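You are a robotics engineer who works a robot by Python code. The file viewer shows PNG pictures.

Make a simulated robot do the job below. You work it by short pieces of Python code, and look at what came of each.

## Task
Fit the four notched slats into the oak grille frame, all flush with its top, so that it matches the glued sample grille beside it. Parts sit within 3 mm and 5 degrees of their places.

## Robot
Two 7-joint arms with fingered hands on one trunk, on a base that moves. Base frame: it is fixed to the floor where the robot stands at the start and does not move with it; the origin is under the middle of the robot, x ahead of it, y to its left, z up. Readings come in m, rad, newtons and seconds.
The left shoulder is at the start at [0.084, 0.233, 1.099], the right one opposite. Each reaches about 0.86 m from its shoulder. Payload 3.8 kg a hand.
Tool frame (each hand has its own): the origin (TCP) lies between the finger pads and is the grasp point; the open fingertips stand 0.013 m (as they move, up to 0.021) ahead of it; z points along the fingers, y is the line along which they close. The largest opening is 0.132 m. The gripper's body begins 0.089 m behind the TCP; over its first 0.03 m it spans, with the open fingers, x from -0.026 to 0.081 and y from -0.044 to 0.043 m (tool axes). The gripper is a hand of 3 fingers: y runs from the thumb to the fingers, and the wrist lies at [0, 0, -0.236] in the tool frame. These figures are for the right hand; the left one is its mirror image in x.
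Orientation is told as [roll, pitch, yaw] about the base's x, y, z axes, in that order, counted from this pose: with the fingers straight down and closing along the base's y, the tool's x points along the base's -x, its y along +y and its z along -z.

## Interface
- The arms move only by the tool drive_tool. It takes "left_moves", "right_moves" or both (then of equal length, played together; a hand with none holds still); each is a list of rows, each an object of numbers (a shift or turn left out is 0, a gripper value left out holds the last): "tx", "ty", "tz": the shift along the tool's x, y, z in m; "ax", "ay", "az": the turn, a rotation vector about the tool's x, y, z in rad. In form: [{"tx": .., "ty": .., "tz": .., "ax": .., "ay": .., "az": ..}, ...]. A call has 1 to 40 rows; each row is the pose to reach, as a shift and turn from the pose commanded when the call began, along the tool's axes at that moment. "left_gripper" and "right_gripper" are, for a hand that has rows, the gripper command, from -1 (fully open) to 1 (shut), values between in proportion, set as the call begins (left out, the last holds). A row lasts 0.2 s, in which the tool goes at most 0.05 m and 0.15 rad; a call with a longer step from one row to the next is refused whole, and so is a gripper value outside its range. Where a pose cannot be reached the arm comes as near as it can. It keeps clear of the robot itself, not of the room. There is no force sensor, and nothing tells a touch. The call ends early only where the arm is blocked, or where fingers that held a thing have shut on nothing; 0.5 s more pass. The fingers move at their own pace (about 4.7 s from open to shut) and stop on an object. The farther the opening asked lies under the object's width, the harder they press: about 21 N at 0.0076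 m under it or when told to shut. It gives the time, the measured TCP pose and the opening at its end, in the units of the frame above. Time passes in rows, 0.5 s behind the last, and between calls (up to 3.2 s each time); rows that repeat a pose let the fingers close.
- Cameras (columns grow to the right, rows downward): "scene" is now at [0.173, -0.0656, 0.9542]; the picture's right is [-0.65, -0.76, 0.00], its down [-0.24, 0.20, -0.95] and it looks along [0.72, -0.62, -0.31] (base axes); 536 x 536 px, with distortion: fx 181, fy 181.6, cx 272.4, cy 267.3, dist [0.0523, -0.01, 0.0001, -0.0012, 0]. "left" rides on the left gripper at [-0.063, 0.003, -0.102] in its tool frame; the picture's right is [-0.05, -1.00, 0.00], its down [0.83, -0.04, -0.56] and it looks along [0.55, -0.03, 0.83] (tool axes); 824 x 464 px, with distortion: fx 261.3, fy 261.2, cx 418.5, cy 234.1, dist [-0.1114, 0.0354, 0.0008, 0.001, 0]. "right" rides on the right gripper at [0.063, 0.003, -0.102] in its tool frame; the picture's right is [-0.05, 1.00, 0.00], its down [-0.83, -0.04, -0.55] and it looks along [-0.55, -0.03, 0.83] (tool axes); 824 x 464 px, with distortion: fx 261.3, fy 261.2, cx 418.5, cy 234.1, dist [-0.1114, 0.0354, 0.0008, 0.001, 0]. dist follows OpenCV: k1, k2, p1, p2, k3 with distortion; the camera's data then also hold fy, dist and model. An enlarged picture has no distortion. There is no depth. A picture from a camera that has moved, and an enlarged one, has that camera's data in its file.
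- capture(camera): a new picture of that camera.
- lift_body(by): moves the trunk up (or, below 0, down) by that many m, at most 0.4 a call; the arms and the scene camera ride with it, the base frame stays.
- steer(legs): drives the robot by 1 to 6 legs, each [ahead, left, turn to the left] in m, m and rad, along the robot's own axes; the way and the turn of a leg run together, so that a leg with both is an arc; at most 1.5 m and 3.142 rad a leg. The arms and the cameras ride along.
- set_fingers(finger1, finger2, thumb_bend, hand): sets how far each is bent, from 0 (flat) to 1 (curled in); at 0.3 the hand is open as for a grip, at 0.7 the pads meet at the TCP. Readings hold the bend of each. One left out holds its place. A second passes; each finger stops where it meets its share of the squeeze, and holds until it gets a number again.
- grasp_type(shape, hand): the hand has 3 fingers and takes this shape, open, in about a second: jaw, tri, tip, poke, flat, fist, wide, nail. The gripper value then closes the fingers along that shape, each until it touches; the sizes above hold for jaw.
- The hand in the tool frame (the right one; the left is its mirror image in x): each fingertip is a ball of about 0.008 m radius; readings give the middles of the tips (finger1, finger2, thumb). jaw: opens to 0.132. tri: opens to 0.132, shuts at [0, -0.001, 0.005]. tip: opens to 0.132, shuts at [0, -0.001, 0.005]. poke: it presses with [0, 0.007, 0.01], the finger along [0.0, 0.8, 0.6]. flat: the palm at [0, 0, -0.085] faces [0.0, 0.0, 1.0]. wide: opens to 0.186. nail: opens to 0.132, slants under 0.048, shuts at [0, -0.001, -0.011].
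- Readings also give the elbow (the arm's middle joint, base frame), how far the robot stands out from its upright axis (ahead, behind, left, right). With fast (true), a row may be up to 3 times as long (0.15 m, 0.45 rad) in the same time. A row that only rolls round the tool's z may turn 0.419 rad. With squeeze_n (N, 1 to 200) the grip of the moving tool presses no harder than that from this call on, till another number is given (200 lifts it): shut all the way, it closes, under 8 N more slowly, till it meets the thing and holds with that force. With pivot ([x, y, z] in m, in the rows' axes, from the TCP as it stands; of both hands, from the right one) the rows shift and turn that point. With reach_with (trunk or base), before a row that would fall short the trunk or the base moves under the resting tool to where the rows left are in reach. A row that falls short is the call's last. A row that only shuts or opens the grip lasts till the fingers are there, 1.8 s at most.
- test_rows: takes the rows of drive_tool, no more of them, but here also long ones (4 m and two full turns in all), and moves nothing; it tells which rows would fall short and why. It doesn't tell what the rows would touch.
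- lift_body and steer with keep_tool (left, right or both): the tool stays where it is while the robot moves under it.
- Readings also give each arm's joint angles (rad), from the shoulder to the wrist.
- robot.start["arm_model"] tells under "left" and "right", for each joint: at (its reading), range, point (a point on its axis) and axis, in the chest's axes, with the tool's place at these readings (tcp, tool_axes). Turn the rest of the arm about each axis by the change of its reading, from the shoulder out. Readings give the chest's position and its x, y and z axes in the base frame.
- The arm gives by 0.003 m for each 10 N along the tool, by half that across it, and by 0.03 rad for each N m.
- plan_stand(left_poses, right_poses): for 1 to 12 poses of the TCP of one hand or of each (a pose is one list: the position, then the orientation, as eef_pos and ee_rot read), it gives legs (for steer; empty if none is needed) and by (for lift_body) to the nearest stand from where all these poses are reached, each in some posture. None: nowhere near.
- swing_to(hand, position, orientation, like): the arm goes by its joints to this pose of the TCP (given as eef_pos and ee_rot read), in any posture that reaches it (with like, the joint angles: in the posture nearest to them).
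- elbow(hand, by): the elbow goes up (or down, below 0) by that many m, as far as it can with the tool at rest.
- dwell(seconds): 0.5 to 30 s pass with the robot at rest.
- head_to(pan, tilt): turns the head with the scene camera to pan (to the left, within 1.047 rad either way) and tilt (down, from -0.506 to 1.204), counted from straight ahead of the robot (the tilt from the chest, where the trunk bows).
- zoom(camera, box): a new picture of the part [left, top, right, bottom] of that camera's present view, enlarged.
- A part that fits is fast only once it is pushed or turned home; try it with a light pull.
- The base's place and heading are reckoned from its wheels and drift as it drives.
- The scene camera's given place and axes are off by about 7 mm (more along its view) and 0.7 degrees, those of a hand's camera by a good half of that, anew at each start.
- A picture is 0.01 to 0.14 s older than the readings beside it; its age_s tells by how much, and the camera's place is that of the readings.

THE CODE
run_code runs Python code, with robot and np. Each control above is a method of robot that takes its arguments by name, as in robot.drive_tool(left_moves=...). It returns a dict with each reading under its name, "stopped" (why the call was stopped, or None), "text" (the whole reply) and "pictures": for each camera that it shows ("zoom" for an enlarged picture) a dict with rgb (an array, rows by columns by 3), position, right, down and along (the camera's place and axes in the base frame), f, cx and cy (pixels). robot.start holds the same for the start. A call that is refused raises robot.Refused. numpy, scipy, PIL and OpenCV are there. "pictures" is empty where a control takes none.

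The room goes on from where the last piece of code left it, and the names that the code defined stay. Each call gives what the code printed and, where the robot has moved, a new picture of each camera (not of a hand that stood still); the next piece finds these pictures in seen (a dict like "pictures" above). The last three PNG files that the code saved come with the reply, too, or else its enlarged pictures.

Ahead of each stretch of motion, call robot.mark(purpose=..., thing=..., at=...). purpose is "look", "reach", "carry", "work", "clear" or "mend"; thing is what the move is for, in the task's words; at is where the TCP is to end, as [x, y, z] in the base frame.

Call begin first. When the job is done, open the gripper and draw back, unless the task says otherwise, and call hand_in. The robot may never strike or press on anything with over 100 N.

Request:
begin()

```text
The code runs in /workdir/runs/start0.
clock: 0.0
left_eef_pos: [0.4371, -0.0484, 1.0701]
left_ee_rot: [0.0, -0.003, 0.0]
left_grip_width: 0.1322
left_shape: jaw
left_bend: [0.3, 0.3, 0.3]
left_fingertips: [[-0.012, 0.0736, 0.0049], [0.0118, 0.0738, 0.0044], [0.0004, -0.0753, 0.0043]]
left_joint angles: [2.381, 0.625, -1.201, 1.494, -1.178, 1.791, -0.101]
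left_elbow: [0.379, 0.2363, 1.2302]
right_eef_pos: [0.2857, -0.334, 1.148]
right_ee_rot: [0.0, -0.003, 0.0]
right_grip_width: 0.1319
right_shape: jaw
right_bend: [0.3, 0.3, 0.3]
right_fingertips: [[0.0122, 0.0748, 0.005], [-0.0123, 0.0738, 0.0044], [0.0004, -0.0745, 0.0039]]
right_joint angles: [0.979, 2.098, 0.29, 2.0, -0.716, 2.004, 2.424]
right_elbow: [0.0992, -0.5172, 1.2363]
trunk travel left (down, up): [-0.384, 0.098]
robot x, y, heading: [-0.0019, -0.0024, -0.001]
stands out: [0.524, 0.28, 0.31, 0.595]
chest position: [0.0396, -0.0001, 1.0838]
chest axes: [[0.9, 0.0, -0.4359], [0.0, 1.0, 0.0], [0.4359, 0.0, 0.9]]
head pan, tilt: [-0.705, 0.316]
at 0 s; pictures: scene, right, left
```

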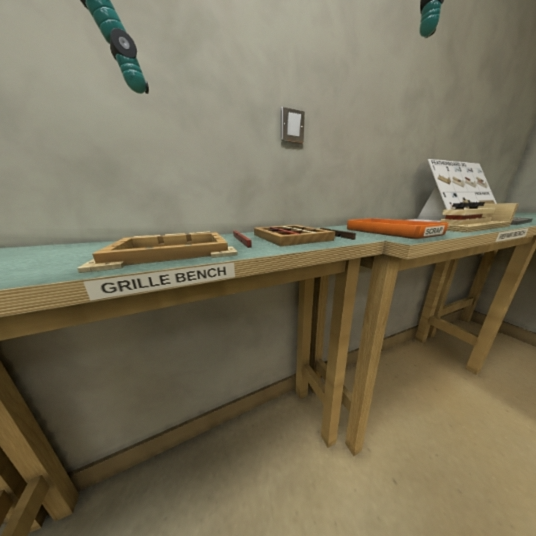

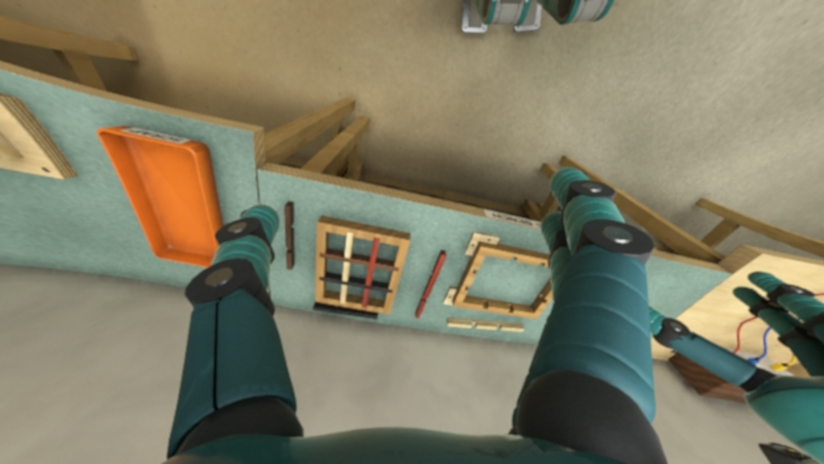

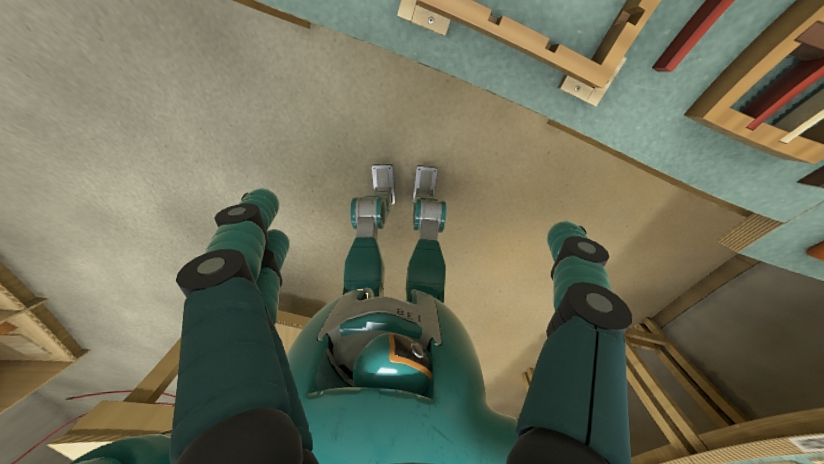

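```python
import json
s=robot.start
print({k:(v if k not in('pictures',) else None) for k,v in s.items()})
for c,p in s['pictures'].items():
    print(c,{k:v for k,v in p.items() if k!='rgb'})
z1=robot.zoom(camera='right',box=[270,180,470,340])
z2=robot.zoom(camera='right',box=[400,200,580,350])
print({k:v for k,v in z1['pictures']['zoom'].items() if k!='rgb'}, z1['pictures']['zoom']['rgb'].shape)
```

```text
{'stopped': None, 'text': 'clock: 0.0\nleft_eef_pos: [0.4371, -0.0484, 1.0701]\nleft_ee_rot: [0.0, -0.003, 0.0]\nleft_grip_width: 0.1322\nleft_shape: jaw\nleft_bend: [0.3, 0.3, 0.3]\nleft_fingertips: [[-0.012, 0.0736, 0.0049], [0.0118, 0.0738, 0.0044], [0.0004, -0.0753, 0.0043]]\nleft_joint angles: [2.381, 0.625, -1.201, 1.494, -1.178, 1.791, -0.101]\nleft_elbow: [0.379, 0.2363, 1.2302]\nright_eef_pos: [0.2857, -0.334, 1.148]\nright_ee_rot: [0.0, -0.003, 0.0]\nright_grip_width: 0.1319\nright_shape: jaw\nright_bend: [0.3, 0.3, 0.3]\nright_fingertips: [[0.0122, 0.0748, 0.005], [-0.0123, 0.0738, 0.0044], [0.0004, -0.0745, 0.0039]]\nright_joint angles: [0.979, 2.098, 0.29, 2.0, -0.716, 2.004, 2.424]\nright_elbow: [0.0992, -0.5172, 1.2363]\ntrunk travel left (down, up): [-0.384, 0.098]\nrobot x, y, heading: [-0.0019, -0.0024, -0.001]\nstands out: [0.524, 0.28, 0.31, 0.595]\nchest position: [0.0396, -0.0001, 1.0838]\nchest axes: [[0.9, 0.0, -0.4359], [0.0, 1.0, 0.0], [0.4359, 0.0, 0.9]]\nhead pan, tilt: [-0.705, 0.316]', 'clock': 0.0, 'left_eef_pos': [0.4371, -0.0484, 1.0701], 'left_ee_rot': [0.0, -0.003, 0.0], 'left_grip_width': 0.1322, 'left_shape': 'jaw', 'left_bend': [0.3, 0.3, 0.3], 'left_fingertips': [[-0.012, 0.0736, 0.0049], [0.0118, 0.0738, 0.0044], [0.0004, -0.0753, 0.0043]], 'left_joint angles': [2.381, 0.625, -1.201, 1.494, -1.178, 1.791, -0.101], 'left_elbow':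 [0.379, 0.2363, 1.2302], 'right_eef_pos': [0.2857, -0.334, 1.148], 'right_ee_rot': [0.0, -0.003, 0.0], 'right_grip_width': 0.1319, 'right_shape': 'jaw', 'right_bend': [0.3, 0.3, 0.3], 'right_fingertips': [[0.0122, 0.0748, 0.005], [-0.0123, 0.0738, 0.0044], [0.0004, -0.0745, 0.0039]], 'right_joint angles': [0.979, 2.098, 0.29, 2.0, -0.716, 2.004, 2.424], 'right_elbow': [0.0992, -0.5172, 1.2363], 'trunk travel left (down, up)': [-0.384, 0.098], 'robot x, y, heading': [-0.0019, -0.0024, -0.001], 'stands out': [0.524, 0.28, 0.31, 0.595], 'chest position': [0.0396, -0.0001, 1.0838], 'chest axes': [[0.9, 0.0, -0.4359], [0.0, 1.0, 0.0], [0.4359, 0.0, 0.9]], 'head pan, tilt': [-0.705, 0.316], 'pictures': None, 'arm_model': {'left': {'at': [2.38028, 0.62465, -1.20114, 1.49418, -1.17897, 1.79018, -0.10105], 'range': [[-1.15192, 2.96706], [-0.40143, 2.56563], [-2.56563, 2.56563], [0.03491, 2.51327], [-2.86234, 2.86234], [-2.00713, 2.00713], [-3.00197, 3.00197]], 'point': [[0.02, 0.1739, 0.0], [0.0341, 0.2325, 0.0336], [0.0973, 0.2424, 0.1061], [0.2432, 0.2364, 0.2807], [0.262, 0.1491, 0.3252], [0.2608, -0.0474, 0.3737], [0.2848, -0.0474, 0.3242]], 'axis': [[0.0, -0.9553, -0.2955], [-0.724, -0.2039, 0.659], [-0.6538, -0.102, -0.7498], [0.7546, -0.1617, -0.636], [0.0062, 0.9709, -0.2395], [0.8946, 0.1016, 0.4351], [-0.4374, 0.0005, 0.8993]], 'slides': [False, False, False, False, False, False, False], 'tcp': [0.3641, -0.0475, 0.1612], 'tool_axes': [[-0.8993, -0.0007, -0.4374], [-0.0004, 1.0, -0.0007], [0.4374, -0.0005, -0.8993]]}, 'right': {'at': [0.97896, 2.09736, 0.2892, 2.00085, -0.71541, 2.00364, 2.42374], 'range': [[-1.15192, 2.96706], [-0.40143, 2.56563], [-2.56563, 2.56563], [0.03491, 2.51327], [-2.86234, 2.86234], [-2.00713, 2.00713], [-3.00197, 3.00197]], 'point': [[0.02, -0.1739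, 0.0], [0.0369, -0.2403, 0.0086], [0.0189, -0.3267, 0.048], [-0.0142, -0.5183, 0.1664], [0.0183, -0.473, 0.2491], [0.0899, -0.3347, 0.3782], [0.114, -0.3347, 0.3287]], 'axis': [[0.0, -0.9553, 0.2955], [-0.5579, -0.2453, -0.7929], [-0.1865, -0.8939, 0.4077], [-0.9342, 0.2898, 0.208], [0.3541, 0.6837, 0.6381], [-0.6772, 0.6581, -0.3292], [0.437, -0.0003, -0.8995]], 'slides': [False, False, False, False, False, False, False], 'tcp': [0.1932, -0.3347, 0.1656], 'tool_axes': [[-0.8995, 0.0003, -0.437], [0.0004, 1.0, -0.0001], [0.437, -0.0003, -0.8995]]}}}
scene {'position': array([ 0.173 , -0.0656,  0.9542]), 'right': array([-0.6486, -0.7612,  0.    ]), 'down': array([-0.2363,  0.2013, -0.9506]), 'along': array([ 0.7236, -0.6165, -0.3104]), 'f': 181.0, 'cx': 272.4, 'cy': 267.3, 'fy': 181.6, 'dist': array([ 0.0523, -0.01  ,  0.0001, -0.0012,  0.    ]), 'model': 'radial', 'age_s': 0.031}
right {'position': array([ 0.2218, -0.3314,  1.2508]), 'right': array([ 0.0523,  0.9986, -0.0013]), 'down': array([ 0.8298, -0.0428,  0.5564]), 'along': array([ 0.5557, -0.0302, -0.8309]), 'f': 261.3, 'cx': 418.5, 'cy': 234.1, 'fy': 261.2, 'dist': array([-0.1114,  0.0354,  0.0008,  0.001 ,  0.    ]), 'model': 'radial', 'age_s': 0.038}
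left {'position': array([ 0.4985, -0.045 ,  1.172 ]), 'right': array([ 0.053 , -0.9986,  0.0013]), 'down': array([-0.8317, -0.0435,  0.5536]), 'along': array([-0.5527, -0.0304, -0.8328]), 'f': 261.3, 'cx': 418.5, 'cy': 234.1, 'fy': 261.2, 'dist': array([-0.1114,  0.0354,  0.0008,  0.001 ,  0.    ]), 'model': 'radial', 'age_s': 0.022}
{'position': array([ 0.2218, -0.3314,  1.2508]), 'right': array([ 0.0523,  0.9986, -0.0013]), 'down': array([ 0.8298, -0.0428,  0.5564]), 'along': array([ 0.5557, -0.0302, -0.8309]), 'f': 715.8, 'cx': 554.3, 'cy': 154.6, 'age_s': 0.038} (460, 824, 3)
at 0 s; pictures: 002_zoom.png, 003_zoom.png
```

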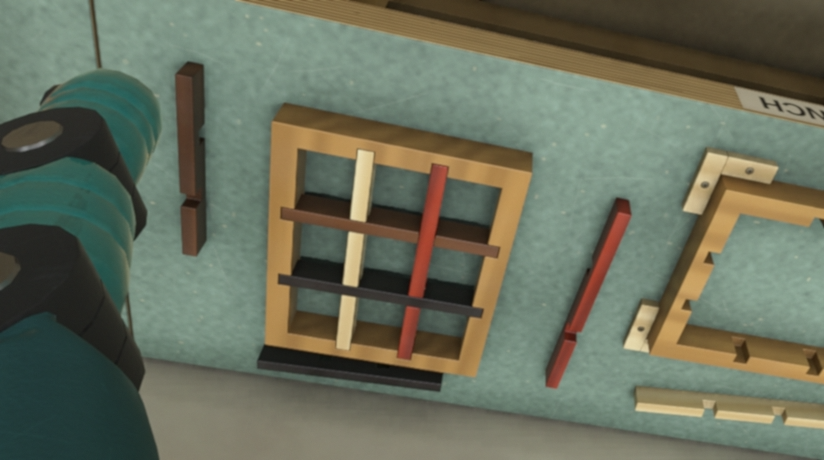

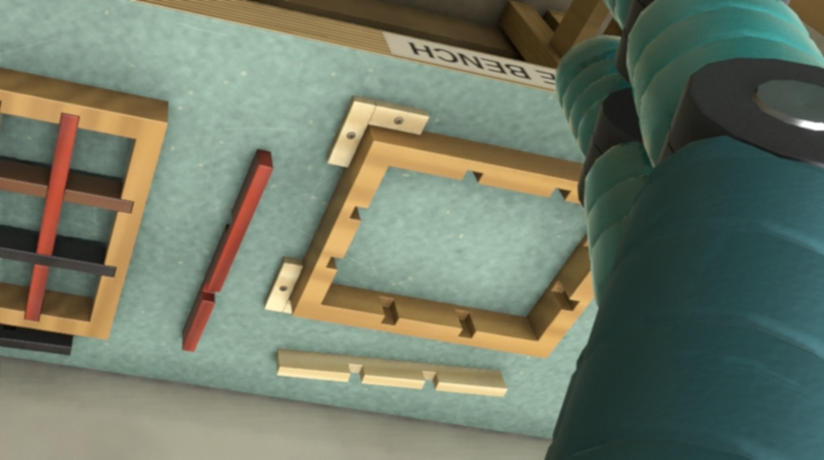

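```python
import cv2
from PIL import Image
Z={}
def zoom(name,cam,box):
    r=robot.zoom(camera=cam,box=box); p=r['pictures']['zoom']; Z[name]=p
    Image.fromarray(p['rgb']).save(name+'.png')
    print(name,{k:v for k,v in p.items() if k in('f','cx','cy')},p['rgb'].shape)
    return p
zoom('r_sample','right',[295,215,445,325])
zoom('r_brown','right',[225,195,362,272])
zoom('r_red','right',[365,245,502,322])
```

```text
r_sample {'f': 1054.4, 'cx': 616.6, 'cy': 79.3} (460, 824, 3)
r_brown {'f': 1445.8, 'cx': 1138.6, 'cy': 234.3} (460, 824, 3)
r_red {'f': 1522.7, 'cx': 322.0, 'cy': -63.7} (460, 824, 3)
at 0 s; pictures: r_sample.png, r_brown.png, r_red.png
```

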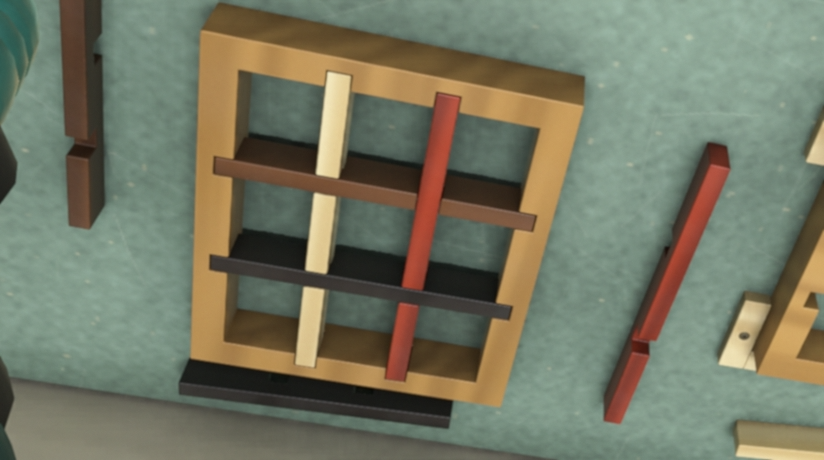

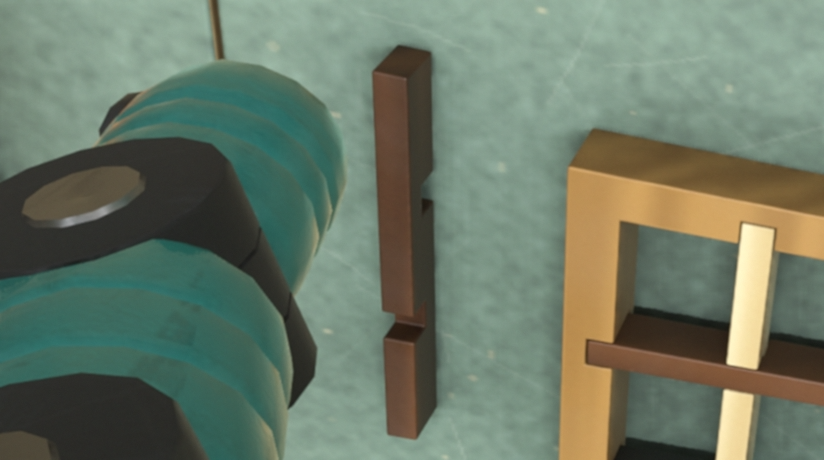

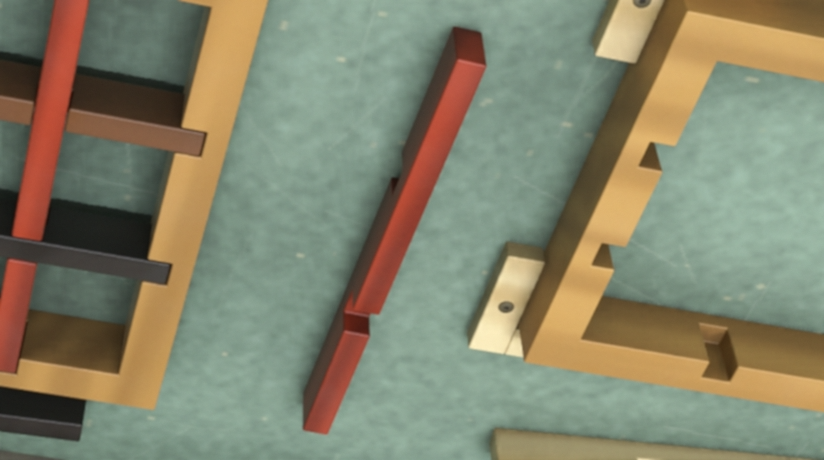

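```python
zoom('s_frame','scene',[70,180,250,320])
zoom('s_red','scene',[220,190,310,280])
zoom('s_brown','scene',[280,190,370,280])
```

```text
s_frame {'f': 568.7, 'cx': 605.3, 'cy': 320.9} (536, 536, 3)
s_red {'f': 1082.8, 'cx': 311.4, 'cy': 458.4} (536, 536, 3)
s_brown {'f': 1090.3, 'cx': -45.4, 'cy': 459.8} (536, 536, 3)
at 0 s; pictures: s_frame.png, s_red.png, s_brown.png
```

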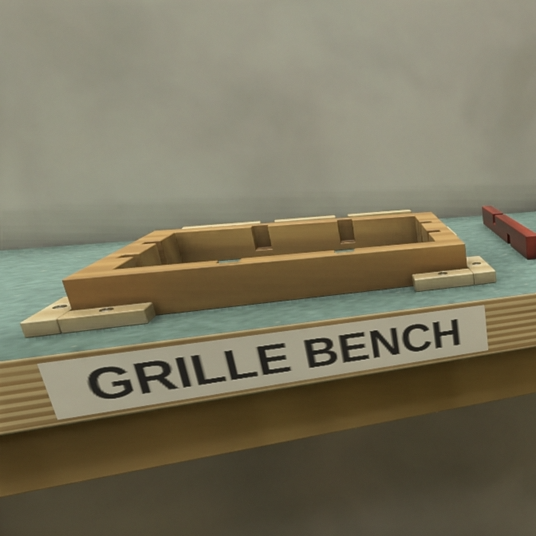

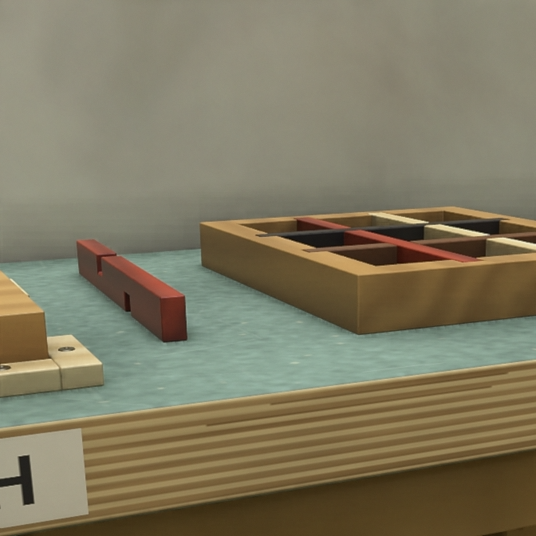

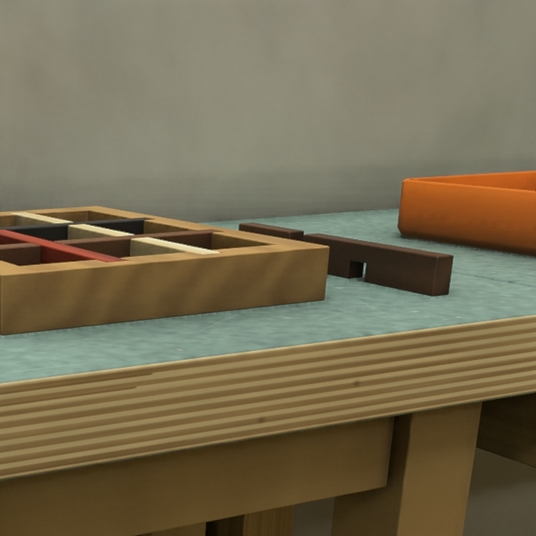

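```python
zoom('r_frame','right',[425,225,575,340])
zoom('r_black','right',[280,265,417,342])
zoom('l_frame','left',[385,0,685,130])
```

```text
r_frame {'f': 992.8, 'cx': 86.9, 'cy': 36.1} (460, 824, 3)
r_black {'f': 1463.0, 'cx': 823.3, 'cy': -173.5} (460, 824, 3)
l_frame {'f': 657.3, 'cx': 91.8, 'cy': 685.2} (460, 824, 3)
at 0 s; pictures: r_frame.png, r_black.png, l_frame.png
```

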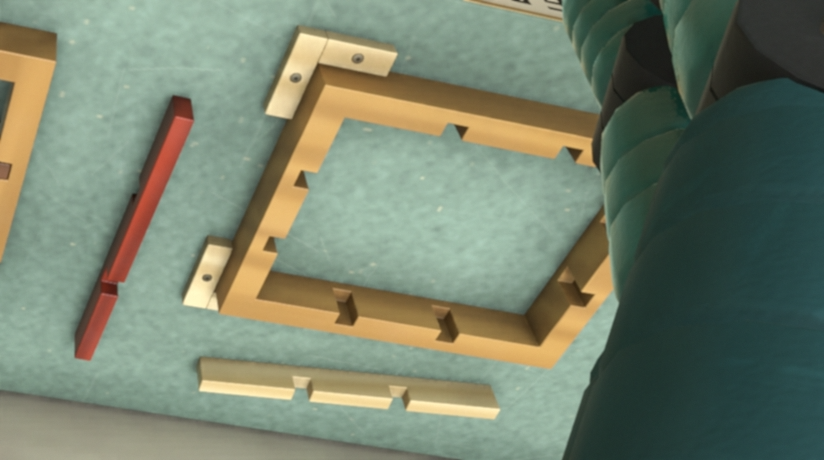

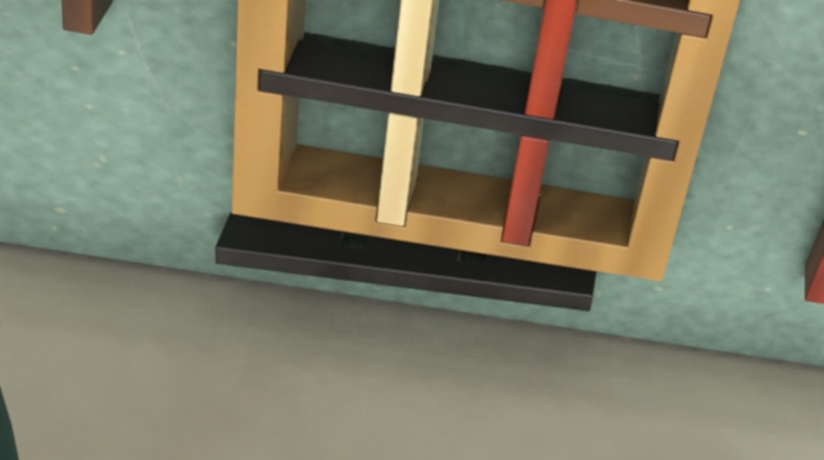

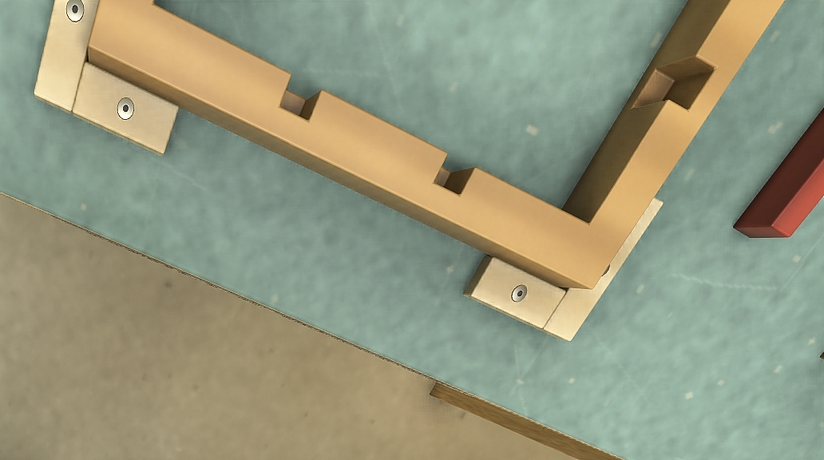

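```python
def ray(p,u,v):
    if 'dist' in p and p.get('dist') is not None:
        K=np.array([[p['f'],0,p['cx']],[0,p.get('fy',p['f']),p['cy']],[0,0,1]])
        x,y=cv2.undistortPointsIter(np.array([[[u,v]]],float),K,np.array(p['dist'],float),None,None,(3,100,1e-10))[0,0]
    else:
        x,y=(u-p['cx'])/p['f'],(v-p['cy'])/p['f']
    d=x*np.array(p['right'])+y*np.array(p['down'])+np.array(p['along'])
    return np.array(p['position'],float),d/np.linalg.norm(d)
def tri(obs):
    A=np.zeros((3,3));b=np.zeros(3);R=[]
    for p,u,v in obs:
        o,d=ray(p,u,v);M=np.eye(3)-np.outer(d,d);A+=M;b+=M@o;R.append((o,M))
    X=np.linalg.solve(A,b)
    return X,[round(float(np.linalg.norm(M@(X-o))),4) for o,M in R]
def onz(p,u,v,z):
    o,d=ray(p,u,v);return o+d*(z-o[2])/d[2]
np.set_printoptions(precision=4,suppress=True,linewidth=160)
print('NR top',tri([(Z['r_frame'],326,83),(Z['s_frame'],465,241),(Z['l_frame'],594,289)]))
print('NR top r,l',tri([(Z['r_frame'],326,83),(Z['l_frame'],594,289)]))
print('NL top',tri([(Z['s_frame'],63,279),(Z['l_frame'],88,48)]))
print('FR top',tri([(Z['r_frame'],218,313),(Z['s_frame'],431,212)]))
print('FL top',tri([(Z['r_frame'],553,367),(Z['s_frame'],155,230)]))
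print('screw',tri([(Z['r_frame'],357.5,58.5),(Z['l_frame'],519,293),(Z['s_frame'],443,273)]))
print('samp NL top',tri([(Z['r_sample'],583,105),(Z['s_red'],358,275)]))
print('samp NL bot',tri([(Z['r_sample'],584,76),(Z['s_red'],359,334)]))
print('samp NR top',tri([(Z['r_sample'],201,31),(Z['s_brown'],329,246)]))
print('samp NR bot',tri([(Z['r_sample'],219,3),(Z['s_brown'],325,299)]))
print('samp FL top',tri([(Z['r_sample'],501,406),(Z['s_red'],200,222)]))
print('red near bot',tri([(Z['r_red'],454,27),(Z['s_red'],187,339)]),tri([(Z['r_red'],480,31),(Z['s_red'],164,341),(Z['l_frame'],733,227)]))
print('red near top',tri([(Z['r_red'],459,61),(Z['s_red'],184,295),(Z['l_frame'],789,237)]),tri([(Z['r_red'],486,66),(Z['s_red'],161,297)]))
```

```text
NR top (array([ 0.4974, -0.2325,  0.8888]), [0.0052, 0.0053, 0.0018])
NR top r,l (array([ 0.4969, -0.2358,  0.8842]), [0.0016, 0.0016])
NL top (array([ 0.5511, -0.0403,  0.8874]), [0.001, 0.001])
FR top (array([ 0.6536, -0.2793,  0.8875]), [0.0048, 0.0048])
FL top (array([ 0.7096, -0.0875,  0.8853]), [0.0033, 0.0033])
screw (array([ 0.4951, -0.2148,  0.872 ]), [0.0049, 0.0024, 0.0048])
samp NL top (array([ 0.4802, -0.3566,  0.8893]), [0.0046, 0.0046])
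samp NL bot (array([ 0.4805, -0.3572,  0.8661]), [0.0041, 0.0041])
samp NR top (array([ 0.4322, -0.5062,  0.894 ]), [0.0032, 0.0032])
samp NR bot (array([ 0.4322, -0.5067,  0.8708]), [0.0027, 0.0027])
samp FL top (array([ 0.6677, -0.4124,  0.8912]), [0.0045, 0.0045])
red near bot (array([ 0.5206, -0.3024,  0.8649]), [0.0042, 0.0042]) (array([ 0.5202, -0.2924,  0.8654]), [0.0049, 0.0049, 0.0024])
red near top (array([ 0.5175, -0.3005,  0.8829]), [0.0046, 0.0047, 0.0025]) (array([ 0.5235, -0.2934,  0.8819]), [0.0045, 0.0045])
at 0 s; pictures: none, as the robot has not moved
```

```python
def proj(p,X):
    X=np.asarray(X,float);D=X-np.array(p['position'])
    x=D@np.array(p['right']);y=D@np.array(p['down']);z=D@np.array(p['along'])
    x=x/z;y=y/z
    if p.get('dist') is not None:
        k1,k2,p1,p2,k3=p['dist'];r2=x*x+y*y;k=1+k1*r2+k2*r2*r2+k3*r2**3
        x,y=x*k+2*p1*x*y+p2*(r2+2*x*x),y*k+p1*(r2+2*y*y)+2*p2*x*y
    return np.stack([x*p['f']+p['cx'],y*p.get('fy',p['f'])+p['cy']],-1)
def rect(p,c,yaw,z,hw,hh,res=0.00025,name=None,grid=True):
    # up = direction yaw (a), right = -b
    a=np.array([np.cos(yaw),np.sin(yaw),0]);b=np.array([-np.sin(yaw),np.cos(yaw),0])
    W=int(2*hw/res);H=int(2*hh/res)
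    uu,vv=np.meshgrid(np.arange(W),np.arange(H))
    X=np.array([c[0],c[1],z])+(hh-vv*res)[...,None]*a+(hw-uu*res)[...,None]*b
    m=proj(p,X).astype(np.float32)
    im=cv2.remap(p['rgb'],m[...,0],m[...,1],cv2.INTER_CUBIC)
    if grid:
        for k in np.arange(-0.3,0.301,0.02):
            u=int(round((hw-k)/res));v=int(round((hh-k)/res))
            if 0<=u<W: cv2.line(im,(u,0),(u,8),(255,255,0),1);cv2.putText(im,'%d'%round(k*1000),(u-12,22),0,0.4,(255,255,0),1)
            if 0<=v<H: cv2.line(im,(0,v),(8,v),(255,255,0),1);cv2.putText(im,'%d'%round(k*1000),(10,v+4),0,0.4,(255,255,0),1)
    if name: Image.fromarray(im).save(name+'.png')
    return im
zt=0.885
for n,pts in dict(r_frame=[(326,83),(218,313),(553,367)],r_sample=[(583,105),(201,31),(191,359),(501,406)]).items():
    P=[onz(Z[n],*q,zt) for q in pts];print(n,np.array(P))
    for i in range(len(P)-1):
        d=P[i+1]-P[i];print(np.linalg.norm(d),np.degrees(np.arctan2(d[1],d[0])))
rect(Z['r_frame'],[0.602,-0.165],np.radians(-16.5),zt,0.125,0.15,name='t1')
rect(Z['r_sample'],[0.55,-0.465],np.radians(-16.5),zt,0.125,0.15,name='t2')
```

```text
r_frame [[ 0.4979 -0.2367  0.885 ]
 [ 0.6515 -0.2828  0.885 ]
 [ 0.7069 -0.0911  0.885 ]]
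0.16043429761803257 -16.694658208851035
0.19954894297348347 73.88564486933437
r_sample [[ 0.4788 -0.3596  0.885 ]
 [ 0.4342 -0.5117  0.885 ]
 [ 0.6261 -0.5696  0.885 ]
 [ 0.6702 -0.4164  0.885 ]]
0.1584680453473012 -106.33664723314895
0.20043753022588678 -16.794706423775022
0.15944993115379524 73.94684763418223
at 0 s; pictures: t1.png, t2.png
```

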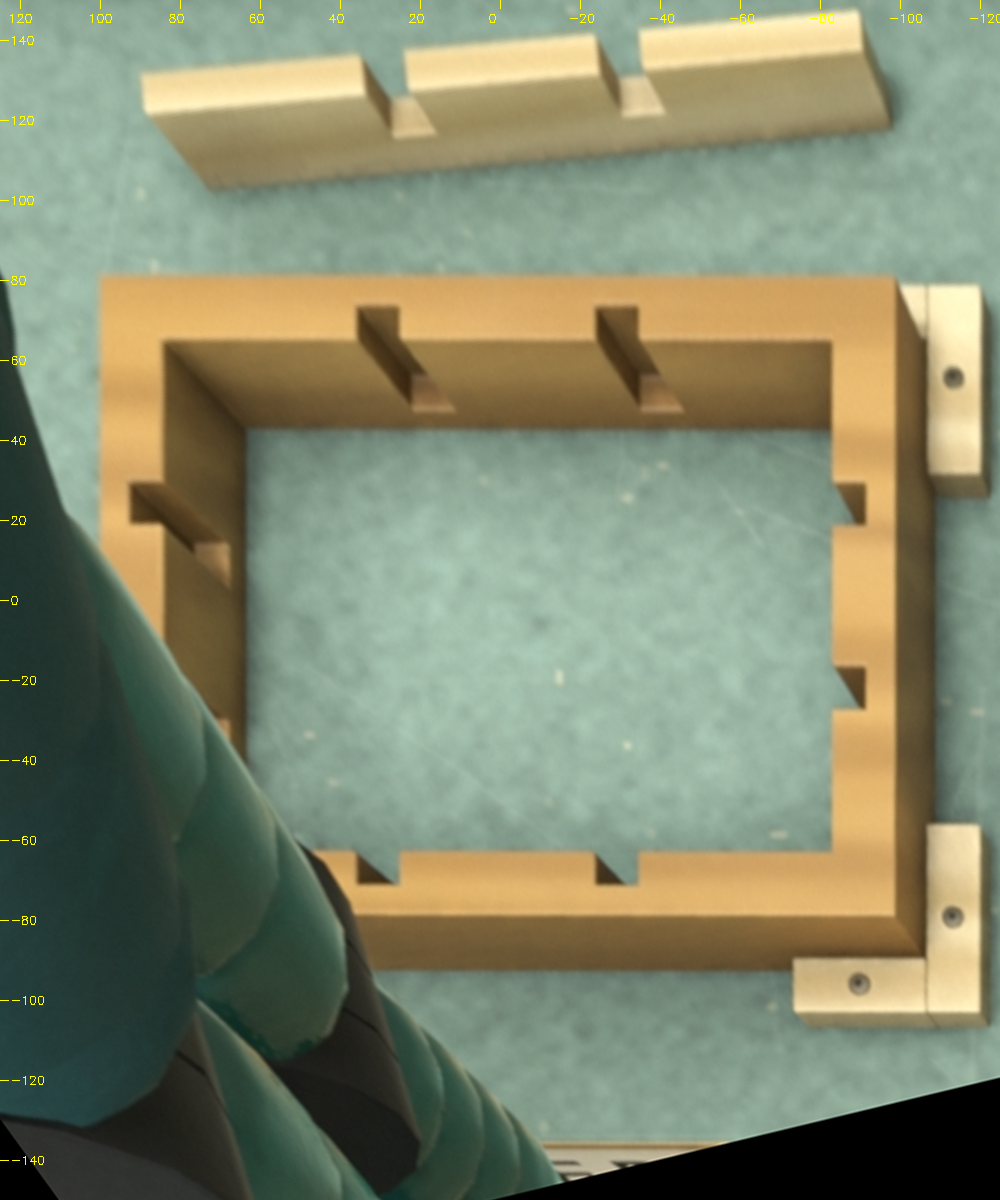

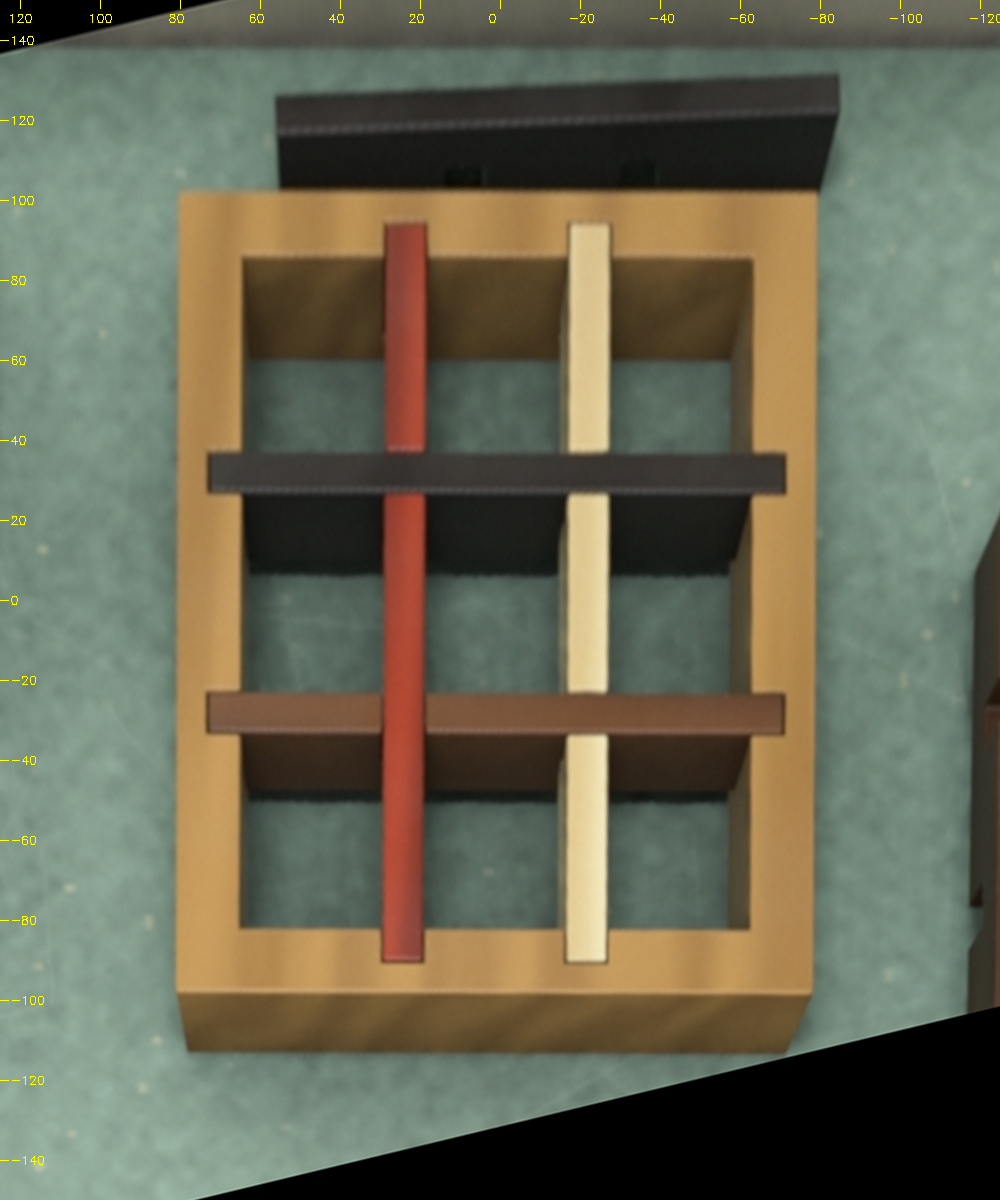

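```python
zoom('s_floor','scene',[40,330,330,536])
zoom('s_wall','scene',[330,120,536,380])
zoom('r_wall','right',[560,220,824,464])
```

```text
s_floor {'f': 351.7, 'cx': 425.0, 'cy': 29.9} (536, 536, 3)
s_wall {'f': 384.5, 'cx': -17.4, 'cy': 302.4} (536, 536, 3)
r_wall {'f': 452.0, 'cx': -80.7, 'cy': 27.1} (460, 824, 3)
at 0 s; pictures: s_floor.png, s_wall.png, r_wall.png
```

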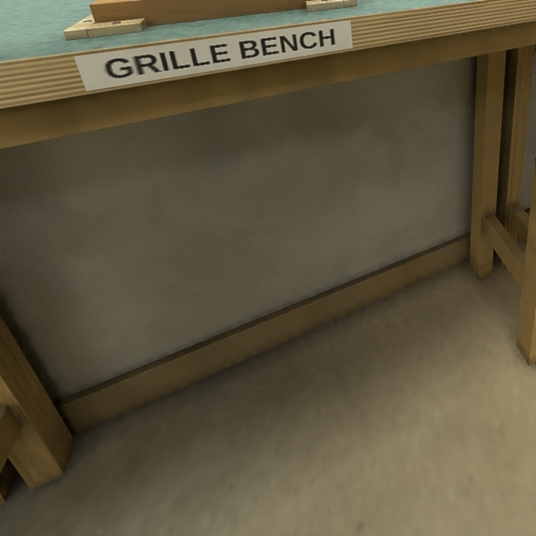

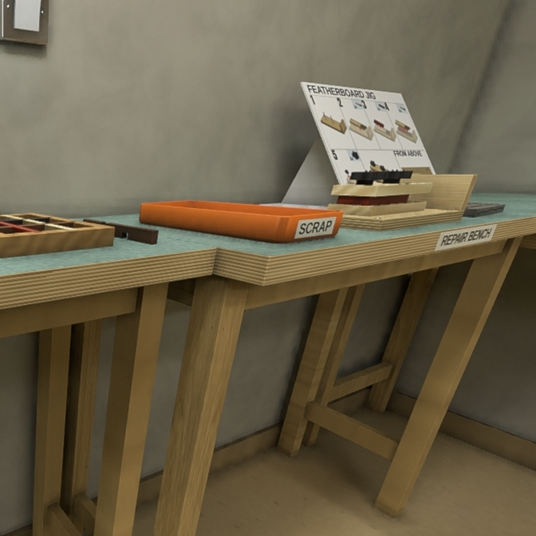

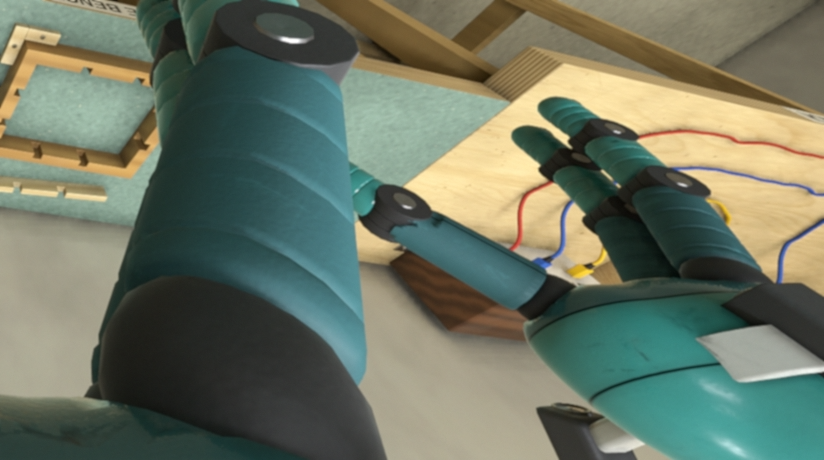

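```python
YAW=np.radians(-16.5)
A=np.array([np.cos(YAW),np.sin(YAW),0]);B=np.array([-np.sin(YAW),np.cos(YAW),0]);UP=np.array([0,0,1.])
def ab(X): X=np.asarray(X);return np.stack([X@A,X@B,X[...,2]],-1)
def W(a,b,z): return a*A+b*B+z*UP
for q in [(75,434),(270,345),(468,259),(483,277),(492,272),(62,476),(32,489),(531,364)]:
    print(q,ab(onz(Z['s_floor'],*q,0)))
for q in [(130,510),(278,446),(292,456),(279,447)]:
    print(q,ab(onz(Z['s_wall'],*q,0)))
print('table back',ab(onz(Z['r_black'],0,243,0.861)),ab(onz(Z['r_black'],823,366,0.861)),ab(onz(Z['r_frame'],560,459,0.861)))
print('table front',ab(onz(Z['l_frame'],0,193,0.861)),ab(onz(Z['l_frame'],620,459,0.861)))
zs=0.879
print('black',ab(np.array([onz(Z['r_black'],*q,zs) for q in [(216,248),(216,263),(592,295),(590,310)]])))
print('red',ab(np.array([onz(Z['r_red'],*q,zs) for q in [(459,61),(486,66),(305,430),(328,434)]])))
print('brown',ab(np.array([onz(Z['r_brown'],*q,zs) for q in [(373,70),(408,77),(388,434),(417,439)]])))
print('pale',ab(np.array([onz(Z['r_frame'],*q,zs) for q in [(201,381),(198,390),(500,409),(495,418)]])))
print('frame',ab(np.array([onz(Z['r_frame'],*q,zt) for q in [(326,83),(218,313),(553,367)]])))
print('sample',ab(np.array([onz(Z['r_sample'],*q,zt) for q in [(583,105),(201,31),(191,359),(501,406)]])))
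print('switch ray',[ab(x) for x in ray(s['pictures']['scene'],292,125)])
print('hands',ab(s['left_eef_pos']),ab(s['right_eef_pos']))
```

```text
(75, 434) [0.8285 0.4412 0.    ]
(270, 345) [0.836 0.093 0.   ]
(468, 259) [ 0.8357 -0.4401  0.    ]
(483, 277) [ 0.7723 -0.4506  0.    ]
(492, 272) [ 0.7743 -0.4817  0.    ]
(62, 476) [0.7684 0.4378 0.    ]
(32, 489) [0.77   0.4784 0.    ]
(531, 364) [ 0.5597 -0.4396  0.    ]
(130, 510) [ 0.8335 -0.7877  0.    ]
(278, 446) [ 0.8316 -1.5063  0.    ]
(292, 456) [ 0.7778 -1.4943  0.    ]
(279, 447) [ 0.8266 -1.5037  0.    ]
table back [ 0.8306 -0.4653  0.861 ] [ 0.8297 -0.1299  0.861 ] [0.8144 0.1879 0.861 ]
table front [0.4957 0.1367 0.861 ] [ 0.4961 -0.1595  0.861 ]
black [[ 0.7901 -0.3761  0.879 ]
 [ 0.7989 -0.376   0.879 ]
 [ 0.7837 -0.2334  0.879 ]
 [ 0.7928 -0.2328  0.879 ]]
red [[ 0.5844 -0.1448  0.879 ]
 [ 0.5844 -0.1361  0.879 ]
 [ 0.7674 -0.1512  0.879 ]
 [ 0.7676 -0.1423  0.879 ]]
brown [[ 0.5453 -0.4246  0.879 ]
 [ 0.5453 -0.4149  0.879 ]
 [ 0.6889 -0.427   0.879 ]
 [ 0.6889 -0.4175  0.879 ]]
pale [[ 0.7704 -0.0751  0.879 ]
 [ 0.7788 -0.0743  0.879 ]
 [ 0.7534  0.1075  0.879 ]
 [ 0.7621  0.1086  0.879 ]]
frame [[ 0.5446 -0.0856  0.885 ]
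 [ 0.705  -0.0861  0.885 ]
 [ 0.7037  0.1134  0.885 ]]
sample [[ 0.5612 -0.2088  0.885 ]
 [ 0.5617 -0.3673  0.885 ]
 [ 0.7621 -0.3683  0.885 ]
 [ 0.7609 -0.2089  0.885 ]]
switch ray [array([ 0.1845, -0.0138,  0.9542]), array([ 0.8257, -0.4584,  0.3287])]
hands [0.4328 0.0777 1.0701] [ 0.3688 -0.2391  1.148 ]
at 0 s; pictures: none, as the robot has not moved
```

```python
zoom('s_switch','scene',[248,82,338,172])
zoom('l_slot','left',[470,0,607,77])
zoom('l_red','left',[600,0,737,77])
def pose(a,b,z,yawdeg): return list(map(float,W(a,b,z)))+[0,0,float(YAW+np.radians(yawdeg))]
L=[pose(.766,.017,.875,95),pose(.602,.014,.88,90),pose(.602,.22,.95,90)]
Rr=[pose(.617,-.421,.875,0),pose(.625,.044,.88,0),pose(.676,-.143,.875,-2),pose(.648,.014,.88,-90),pose(.791,-.305,.875,-87.5),pose(.625,-.016,.88,0)]
print(robot.plan_stand(left_poses=L,right_poses=Rr))
```

```text
s_switch {'f': 1096.1, 'cx': 145.4, 'cy': 1087.6} (536, 536, 3)
l_slot {'f': 1295.0, 'cx': -231.9, 'cy': 1274.0} (460, 824, 3)
l_red {'f': 1381.7, 'cx': -1014.0, 'cy': 1359.3} (460, 824, 3)
{'stopped': None, 'text': 'legs: [[0.3, -0.075, 0.0], [0.0, 0.0, -0.262]]\nby: 0.0', 'legs': [[0.3, -0.075, 0.0], [0.0, 0.0, -0.262]], 'by': 0.0, 'pictures': {}}
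at 0 s; pictures: scene, s_switch.png, l_slot.png, l_red.png
```

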